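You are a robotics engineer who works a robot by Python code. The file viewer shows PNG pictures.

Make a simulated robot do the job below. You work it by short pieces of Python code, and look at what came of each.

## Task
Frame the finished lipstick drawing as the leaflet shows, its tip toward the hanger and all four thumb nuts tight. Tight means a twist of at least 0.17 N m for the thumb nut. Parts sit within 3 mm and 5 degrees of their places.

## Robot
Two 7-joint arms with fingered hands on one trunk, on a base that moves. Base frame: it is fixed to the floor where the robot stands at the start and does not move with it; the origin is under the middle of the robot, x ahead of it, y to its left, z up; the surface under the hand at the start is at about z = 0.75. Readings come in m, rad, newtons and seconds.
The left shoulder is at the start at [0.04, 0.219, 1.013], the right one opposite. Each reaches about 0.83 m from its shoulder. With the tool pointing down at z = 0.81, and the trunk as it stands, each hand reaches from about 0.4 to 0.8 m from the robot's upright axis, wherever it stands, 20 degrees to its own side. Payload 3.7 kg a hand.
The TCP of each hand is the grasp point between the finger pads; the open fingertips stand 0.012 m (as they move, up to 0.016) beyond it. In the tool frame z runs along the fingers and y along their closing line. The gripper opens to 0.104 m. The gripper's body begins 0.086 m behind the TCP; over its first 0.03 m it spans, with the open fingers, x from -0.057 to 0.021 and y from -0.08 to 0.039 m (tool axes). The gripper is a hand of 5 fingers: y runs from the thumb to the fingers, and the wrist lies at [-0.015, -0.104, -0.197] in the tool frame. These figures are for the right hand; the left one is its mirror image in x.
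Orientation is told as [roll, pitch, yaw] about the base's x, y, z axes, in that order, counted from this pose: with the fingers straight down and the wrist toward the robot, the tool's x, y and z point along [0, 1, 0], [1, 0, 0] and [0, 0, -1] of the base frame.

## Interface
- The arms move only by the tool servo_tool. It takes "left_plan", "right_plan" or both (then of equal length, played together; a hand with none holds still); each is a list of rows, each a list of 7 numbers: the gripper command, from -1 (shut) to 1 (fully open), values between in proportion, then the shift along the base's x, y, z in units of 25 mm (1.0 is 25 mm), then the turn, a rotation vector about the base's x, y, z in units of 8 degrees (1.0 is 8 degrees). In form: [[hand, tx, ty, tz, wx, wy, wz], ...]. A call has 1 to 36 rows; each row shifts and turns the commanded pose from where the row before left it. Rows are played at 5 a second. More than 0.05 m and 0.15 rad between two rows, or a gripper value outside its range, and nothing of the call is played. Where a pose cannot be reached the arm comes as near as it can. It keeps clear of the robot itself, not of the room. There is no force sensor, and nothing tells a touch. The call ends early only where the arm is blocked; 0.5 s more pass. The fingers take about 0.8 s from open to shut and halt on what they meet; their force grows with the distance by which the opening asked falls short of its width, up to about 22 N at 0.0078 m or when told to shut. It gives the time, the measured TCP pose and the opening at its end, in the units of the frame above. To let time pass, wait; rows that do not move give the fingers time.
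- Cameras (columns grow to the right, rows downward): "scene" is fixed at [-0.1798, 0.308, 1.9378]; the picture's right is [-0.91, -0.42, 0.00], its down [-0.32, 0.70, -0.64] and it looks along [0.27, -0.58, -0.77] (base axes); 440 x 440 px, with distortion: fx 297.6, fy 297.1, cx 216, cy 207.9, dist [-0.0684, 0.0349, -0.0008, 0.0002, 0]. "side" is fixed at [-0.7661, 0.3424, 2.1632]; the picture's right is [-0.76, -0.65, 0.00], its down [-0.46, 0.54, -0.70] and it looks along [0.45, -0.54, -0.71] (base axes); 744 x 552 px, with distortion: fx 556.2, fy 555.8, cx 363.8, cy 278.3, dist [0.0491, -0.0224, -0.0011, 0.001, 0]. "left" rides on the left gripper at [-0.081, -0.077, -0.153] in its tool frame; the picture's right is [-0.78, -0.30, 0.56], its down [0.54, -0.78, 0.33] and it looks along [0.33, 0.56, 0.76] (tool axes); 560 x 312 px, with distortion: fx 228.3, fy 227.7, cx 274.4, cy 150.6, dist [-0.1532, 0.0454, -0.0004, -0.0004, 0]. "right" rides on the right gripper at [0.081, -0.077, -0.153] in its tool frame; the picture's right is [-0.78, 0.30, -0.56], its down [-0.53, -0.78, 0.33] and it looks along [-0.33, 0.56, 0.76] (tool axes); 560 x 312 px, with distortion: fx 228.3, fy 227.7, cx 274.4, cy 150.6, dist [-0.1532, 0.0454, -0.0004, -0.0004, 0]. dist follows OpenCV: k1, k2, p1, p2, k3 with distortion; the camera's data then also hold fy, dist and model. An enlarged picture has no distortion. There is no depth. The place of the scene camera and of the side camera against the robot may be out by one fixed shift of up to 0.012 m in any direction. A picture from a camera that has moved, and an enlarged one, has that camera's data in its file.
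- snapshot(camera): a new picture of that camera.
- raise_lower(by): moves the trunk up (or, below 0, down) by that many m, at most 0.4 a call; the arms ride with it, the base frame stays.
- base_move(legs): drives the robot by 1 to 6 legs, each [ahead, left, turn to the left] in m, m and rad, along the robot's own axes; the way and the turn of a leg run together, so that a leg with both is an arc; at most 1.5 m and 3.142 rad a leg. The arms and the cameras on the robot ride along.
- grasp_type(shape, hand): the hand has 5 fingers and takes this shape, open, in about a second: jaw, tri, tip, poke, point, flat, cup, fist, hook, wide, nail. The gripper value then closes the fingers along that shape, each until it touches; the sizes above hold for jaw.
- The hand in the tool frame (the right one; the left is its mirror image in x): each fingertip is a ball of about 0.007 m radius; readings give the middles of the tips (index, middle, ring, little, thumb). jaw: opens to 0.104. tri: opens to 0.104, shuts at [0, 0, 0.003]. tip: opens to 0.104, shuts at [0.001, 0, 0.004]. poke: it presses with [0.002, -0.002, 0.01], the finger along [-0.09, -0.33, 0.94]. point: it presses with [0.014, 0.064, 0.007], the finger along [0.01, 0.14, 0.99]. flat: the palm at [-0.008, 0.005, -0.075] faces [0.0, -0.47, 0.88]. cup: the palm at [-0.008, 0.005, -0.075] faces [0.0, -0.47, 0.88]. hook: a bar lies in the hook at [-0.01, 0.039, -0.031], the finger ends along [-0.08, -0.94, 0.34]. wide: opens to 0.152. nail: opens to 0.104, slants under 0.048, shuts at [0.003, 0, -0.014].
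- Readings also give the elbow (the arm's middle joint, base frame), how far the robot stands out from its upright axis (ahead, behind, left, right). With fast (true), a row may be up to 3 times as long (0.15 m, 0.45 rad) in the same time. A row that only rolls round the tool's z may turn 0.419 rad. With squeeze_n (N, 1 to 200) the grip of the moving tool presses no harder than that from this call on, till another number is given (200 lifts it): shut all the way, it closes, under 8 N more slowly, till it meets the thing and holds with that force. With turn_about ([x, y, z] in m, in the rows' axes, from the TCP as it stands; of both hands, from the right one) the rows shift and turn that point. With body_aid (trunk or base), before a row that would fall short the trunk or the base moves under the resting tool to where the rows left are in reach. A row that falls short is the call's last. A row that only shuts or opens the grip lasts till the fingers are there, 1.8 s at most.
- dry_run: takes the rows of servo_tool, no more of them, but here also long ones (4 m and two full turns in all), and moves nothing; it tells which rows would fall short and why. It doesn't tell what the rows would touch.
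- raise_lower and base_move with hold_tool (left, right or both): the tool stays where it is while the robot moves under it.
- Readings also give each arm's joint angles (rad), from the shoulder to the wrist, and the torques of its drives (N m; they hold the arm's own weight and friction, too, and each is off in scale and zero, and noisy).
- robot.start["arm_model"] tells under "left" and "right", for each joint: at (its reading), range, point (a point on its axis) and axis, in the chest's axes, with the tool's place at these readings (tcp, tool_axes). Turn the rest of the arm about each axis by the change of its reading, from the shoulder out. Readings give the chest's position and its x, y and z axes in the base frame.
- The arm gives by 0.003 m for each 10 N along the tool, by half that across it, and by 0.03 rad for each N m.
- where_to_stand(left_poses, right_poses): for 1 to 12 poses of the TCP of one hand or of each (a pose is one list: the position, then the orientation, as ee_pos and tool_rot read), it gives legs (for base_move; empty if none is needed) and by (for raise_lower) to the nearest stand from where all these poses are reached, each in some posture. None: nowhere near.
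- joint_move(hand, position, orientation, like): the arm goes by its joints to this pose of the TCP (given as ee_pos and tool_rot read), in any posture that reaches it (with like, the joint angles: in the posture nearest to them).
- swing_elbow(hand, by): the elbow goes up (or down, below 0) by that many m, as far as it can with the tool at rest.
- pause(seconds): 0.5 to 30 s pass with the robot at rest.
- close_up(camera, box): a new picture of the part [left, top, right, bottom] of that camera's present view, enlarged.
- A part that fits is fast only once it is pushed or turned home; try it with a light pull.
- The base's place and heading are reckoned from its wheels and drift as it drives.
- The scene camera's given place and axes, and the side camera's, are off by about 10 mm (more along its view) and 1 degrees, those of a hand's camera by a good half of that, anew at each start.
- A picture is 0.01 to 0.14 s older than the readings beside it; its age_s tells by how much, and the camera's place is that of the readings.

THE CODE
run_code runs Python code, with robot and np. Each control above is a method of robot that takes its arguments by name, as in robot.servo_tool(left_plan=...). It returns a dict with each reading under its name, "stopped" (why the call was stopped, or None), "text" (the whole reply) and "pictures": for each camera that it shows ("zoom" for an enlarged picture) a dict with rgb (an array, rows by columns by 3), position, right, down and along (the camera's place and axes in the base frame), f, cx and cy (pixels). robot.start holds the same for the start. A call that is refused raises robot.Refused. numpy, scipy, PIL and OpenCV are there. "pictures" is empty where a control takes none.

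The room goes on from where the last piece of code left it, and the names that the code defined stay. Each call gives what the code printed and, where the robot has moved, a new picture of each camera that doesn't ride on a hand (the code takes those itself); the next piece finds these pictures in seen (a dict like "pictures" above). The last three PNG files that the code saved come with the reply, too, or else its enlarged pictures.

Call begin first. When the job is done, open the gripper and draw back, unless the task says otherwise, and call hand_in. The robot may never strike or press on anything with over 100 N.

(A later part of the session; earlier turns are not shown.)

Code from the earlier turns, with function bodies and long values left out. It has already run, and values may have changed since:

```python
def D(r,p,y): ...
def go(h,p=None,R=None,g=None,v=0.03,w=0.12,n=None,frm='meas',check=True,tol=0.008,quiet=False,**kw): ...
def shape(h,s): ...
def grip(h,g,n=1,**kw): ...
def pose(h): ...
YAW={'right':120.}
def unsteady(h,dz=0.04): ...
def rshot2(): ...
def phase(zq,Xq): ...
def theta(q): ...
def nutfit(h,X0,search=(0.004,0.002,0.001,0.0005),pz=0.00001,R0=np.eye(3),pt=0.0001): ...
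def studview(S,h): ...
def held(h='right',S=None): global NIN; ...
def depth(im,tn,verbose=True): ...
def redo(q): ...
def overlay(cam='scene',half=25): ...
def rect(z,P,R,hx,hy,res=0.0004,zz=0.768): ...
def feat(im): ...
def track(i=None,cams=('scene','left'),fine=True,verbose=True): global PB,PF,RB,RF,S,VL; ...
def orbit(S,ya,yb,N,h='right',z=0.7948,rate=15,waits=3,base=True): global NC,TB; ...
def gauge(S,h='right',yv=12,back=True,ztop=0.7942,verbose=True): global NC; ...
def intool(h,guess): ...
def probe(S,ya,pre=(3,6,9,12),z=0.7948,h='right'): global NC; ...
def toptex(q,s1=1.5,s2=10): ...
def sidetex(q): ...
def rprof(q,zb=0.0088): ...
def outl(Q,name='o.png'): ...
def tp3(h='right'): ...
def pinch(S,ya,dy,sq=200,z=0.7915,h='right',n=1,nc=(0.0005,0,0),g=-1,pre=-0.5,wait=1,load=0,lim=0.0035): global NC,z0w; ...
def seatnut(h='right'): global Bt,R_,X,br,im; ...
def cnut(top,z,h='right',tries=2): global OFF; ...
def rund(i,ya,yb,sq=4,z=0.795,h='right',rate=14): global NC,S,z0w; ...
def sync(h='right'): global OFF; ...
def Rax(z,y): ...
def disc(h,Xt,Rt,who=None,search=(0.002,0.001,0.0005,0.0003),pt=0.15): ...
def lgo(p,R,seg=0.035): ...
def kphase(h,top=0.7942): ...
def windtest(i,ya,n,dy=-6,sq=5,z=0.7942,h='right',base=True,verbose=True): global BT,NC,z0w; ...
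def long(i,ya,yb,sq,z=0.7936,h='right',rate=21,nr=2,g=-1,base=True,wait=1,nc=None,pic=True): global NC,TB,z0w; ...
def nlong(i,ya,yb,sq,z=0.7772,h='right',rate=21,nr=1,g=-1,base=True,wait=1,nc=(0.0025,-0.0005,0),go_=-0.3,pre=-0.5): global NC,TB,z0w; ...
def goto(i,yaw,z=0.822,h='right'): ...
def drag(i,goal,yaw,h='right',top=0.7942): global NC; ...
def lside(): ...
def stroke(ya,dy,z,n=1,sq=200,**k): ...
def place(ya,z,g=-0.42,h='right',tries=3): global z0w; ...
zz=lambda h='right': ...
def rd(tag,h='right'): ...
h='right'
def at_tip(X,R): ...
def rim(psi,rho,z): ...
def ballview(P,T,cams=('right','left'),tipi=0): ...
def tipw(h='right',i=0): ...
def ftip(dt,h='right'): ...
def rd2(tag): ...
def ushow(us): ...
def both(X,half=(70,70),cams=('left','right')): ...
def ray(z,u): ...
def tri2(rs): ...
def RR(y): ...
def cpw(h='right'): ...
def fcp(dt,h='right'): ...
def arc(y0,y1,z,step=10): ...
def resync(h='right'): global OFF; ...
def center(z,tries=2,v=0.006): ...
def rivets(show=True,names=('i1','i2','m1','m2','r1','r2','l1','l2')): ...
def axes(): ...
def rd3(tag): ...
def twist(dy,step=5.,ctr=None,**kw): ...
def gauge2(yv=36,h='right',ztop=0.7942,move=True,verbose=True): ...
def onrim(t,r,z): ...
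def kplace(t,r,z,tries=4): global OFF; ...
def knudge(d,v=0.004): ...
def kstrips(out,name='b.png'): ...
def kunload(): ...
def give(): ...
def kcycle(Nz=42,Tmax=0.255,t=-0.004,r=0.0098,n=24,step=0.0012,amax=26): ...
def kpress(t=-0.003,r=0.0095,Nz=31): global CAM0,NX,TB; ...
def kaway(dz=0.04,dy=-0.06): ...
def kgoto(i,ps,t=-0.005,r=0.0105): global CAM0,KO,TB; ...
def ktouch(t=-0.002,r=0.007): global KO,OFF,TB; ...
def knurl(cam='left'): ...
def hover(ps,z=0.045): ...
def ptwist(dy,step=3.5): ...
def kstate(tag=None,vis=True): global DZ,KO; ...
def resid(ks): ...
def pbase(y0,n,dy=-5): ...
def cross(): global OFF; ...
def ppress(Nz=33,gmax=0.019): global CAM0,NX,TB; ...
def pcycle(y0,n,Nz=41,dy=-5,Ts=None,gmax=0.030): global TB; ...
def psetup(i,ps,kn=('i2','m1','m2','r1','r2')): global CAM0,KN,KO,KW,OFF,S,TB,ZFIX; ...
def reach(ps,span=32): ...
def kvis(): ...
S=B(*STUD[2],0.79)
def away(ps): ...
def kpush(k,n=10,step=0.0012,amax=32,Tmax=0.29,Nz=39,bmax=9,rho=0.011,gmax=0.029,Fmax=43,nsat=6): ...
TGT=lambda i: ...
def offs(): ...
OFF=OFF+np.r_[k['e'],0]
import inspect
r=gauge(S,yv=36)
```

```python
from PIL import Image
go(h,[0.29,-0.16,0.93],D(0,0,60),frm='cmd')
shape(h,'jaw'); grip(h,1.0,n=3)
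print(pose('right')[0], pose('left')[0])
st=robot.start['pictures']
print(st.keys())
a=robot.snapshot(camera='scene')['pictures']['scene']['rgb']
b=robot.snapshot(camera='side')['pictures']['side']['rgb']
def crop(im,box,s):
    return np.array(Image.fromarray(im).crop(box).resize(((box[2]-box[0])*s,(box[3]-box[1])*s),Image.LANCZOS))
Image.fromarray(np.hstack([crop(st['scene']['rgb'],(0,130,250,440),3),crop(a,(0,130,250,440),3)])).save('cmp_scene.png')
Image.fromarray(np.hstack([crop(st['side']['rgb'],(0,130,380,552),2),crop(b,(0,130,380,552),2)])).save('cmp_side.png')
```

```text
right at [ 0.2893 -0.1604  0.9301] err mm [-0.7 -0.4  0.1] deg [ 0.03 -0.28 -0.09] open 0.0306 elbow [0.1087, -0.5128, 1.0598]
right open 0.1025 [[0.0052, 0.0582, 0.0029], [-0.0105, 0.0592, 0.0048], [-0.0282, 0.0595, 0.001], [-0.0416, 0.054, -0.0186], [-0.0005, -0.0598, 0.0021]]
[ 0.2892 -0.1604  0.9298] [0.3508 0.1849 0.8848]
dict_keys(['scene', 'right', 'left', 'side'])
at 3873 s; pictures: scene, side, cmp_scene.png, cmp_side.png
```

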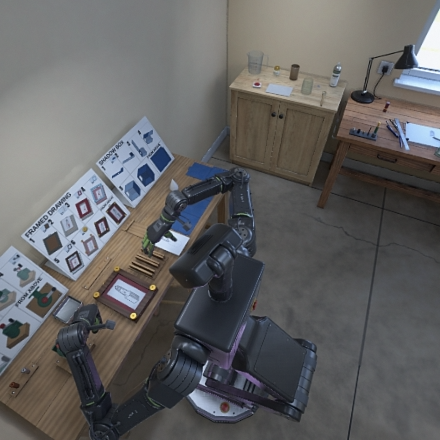

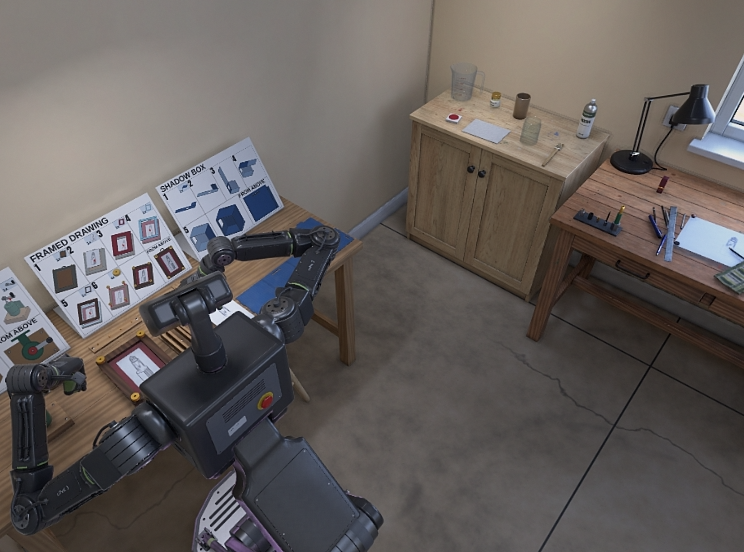

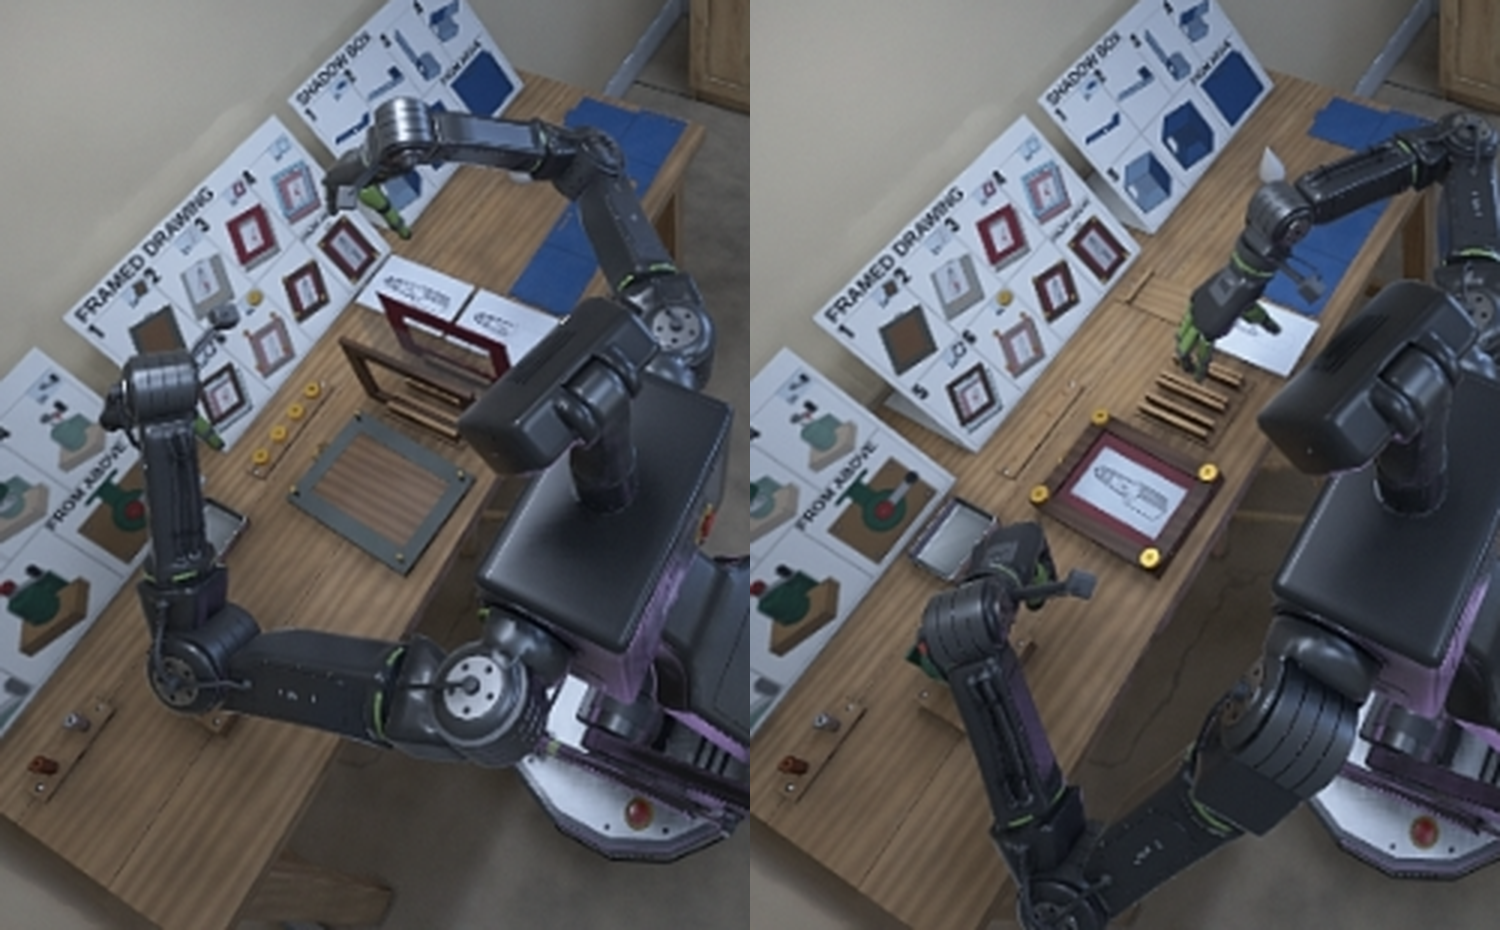

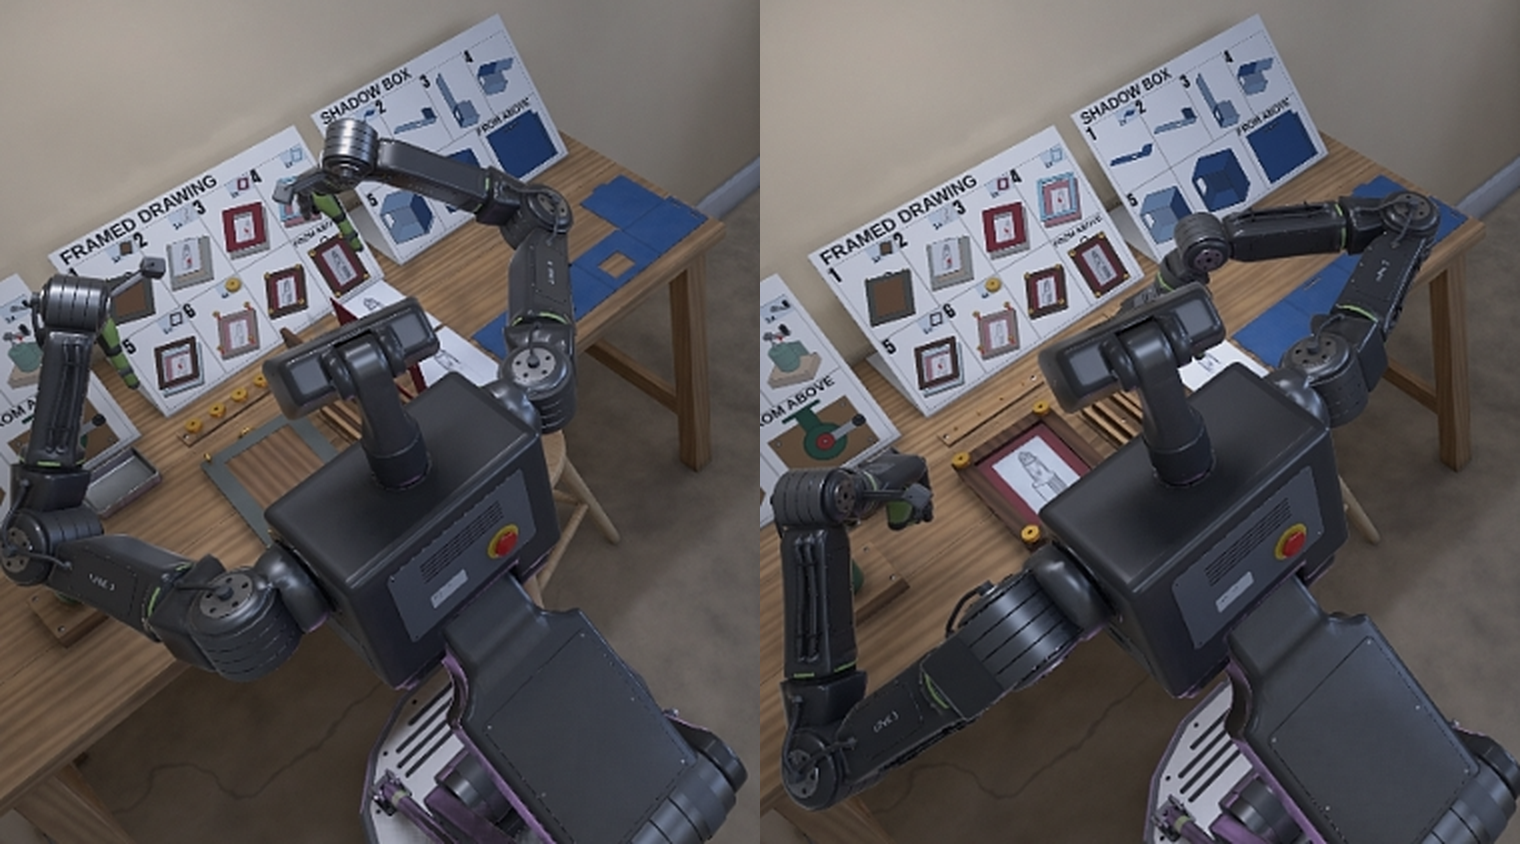

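```python
lgo([0.35,0.175,0.95],D(0,0,-50))
shape('left','jaw'); grip('left',1.0,n=3)
print(pose('left')[0], pose('right')[0])
z1=robot.close_up(camera='side',box=[20,180,200,340])['pictures']['zoom']['rgb']
z2=robot.close_up(camera='scene',box=[85,255,170,340])['pictures']['zoom']['rgb']
z3=robot.snapshot(camera='left')['pictures']['left']['rgb']
Image.fromarray(z1).save('f1.png'); Image.fromarray(z2).resize((880,880),Image.LANCZOS).save('f2.png'); Image.fromarray(z3).resize((1120,624),Image.LANCZOS).save('f3.png')
```

```text
left at [0.3494 0.1742 0.9519] elbow [0.183, 0.3943, 0.915] [0.476, 0.392, 0.469, 0.578]
left open 0.1026 [[-0.0058, 0.0559, 0.0034], [0.0108, 0.0594, 0.0042], [0.0273, 0.0592, -0.0002], [0.043, 0.0565, -0.0201], [0.0001, -0.0587, 0.0022]]
[0.3494 0.1739 0.9515] [ 0.2894 -0.1605  0.9297]
at 3877 s; pictures: scene, side, f1.png, f2.png, f3.png
```

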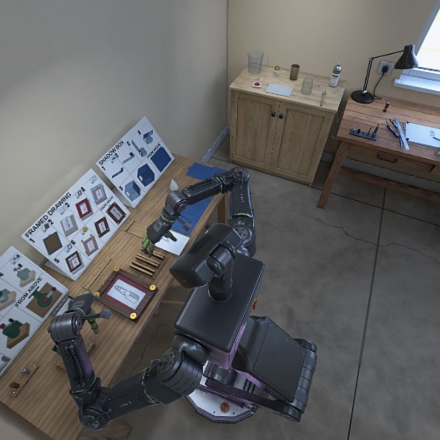

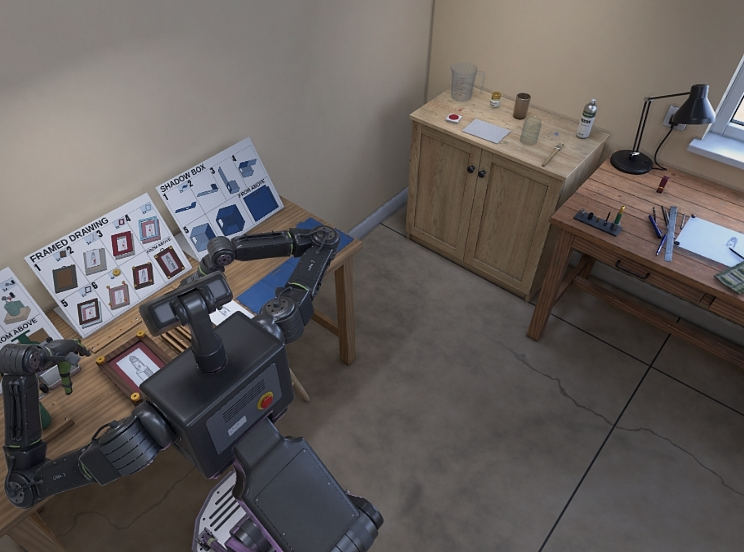

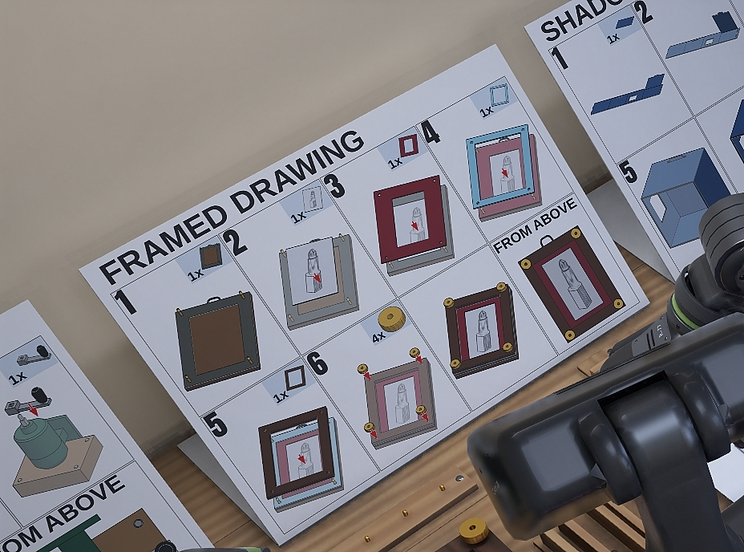

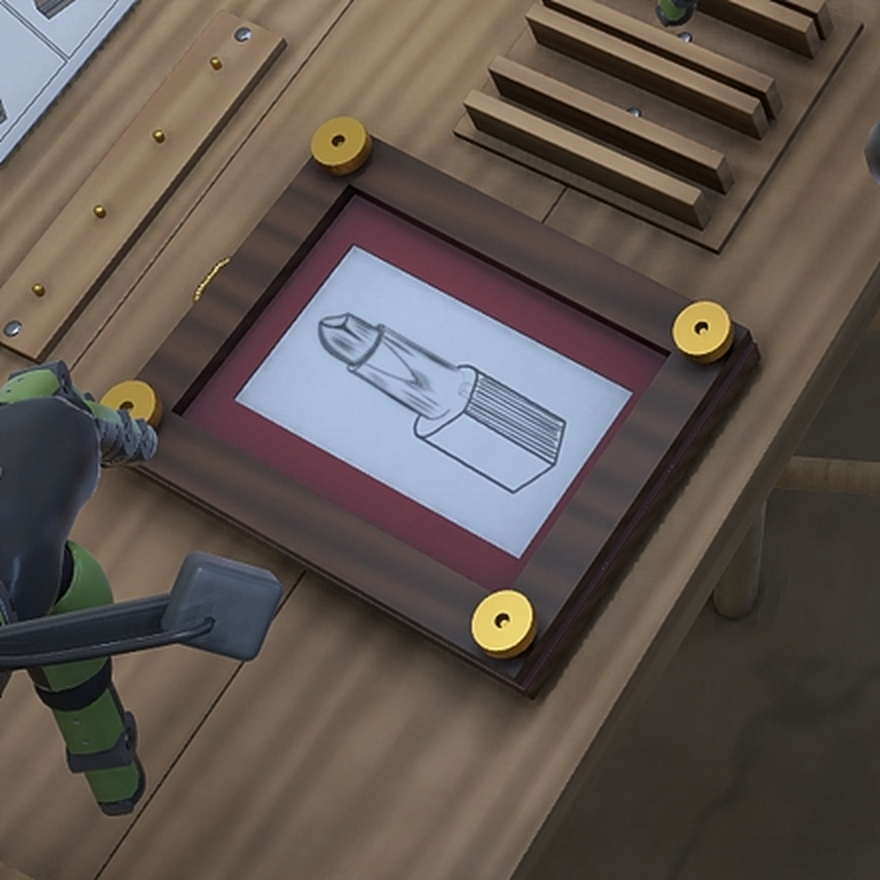

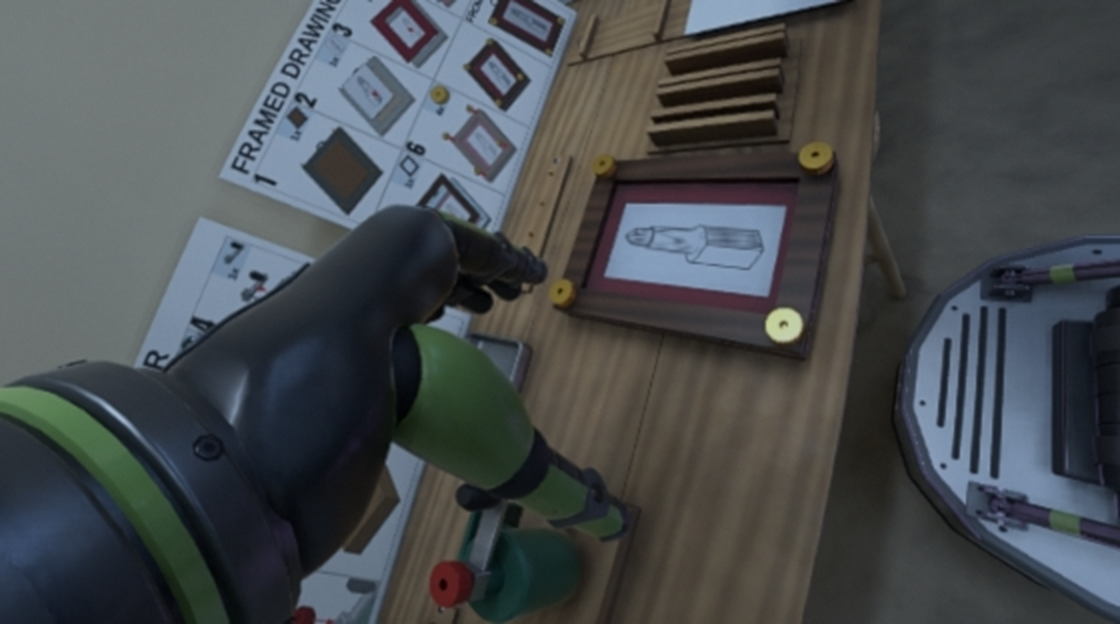

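Request:
hand_in()

```text
Handed in.
```

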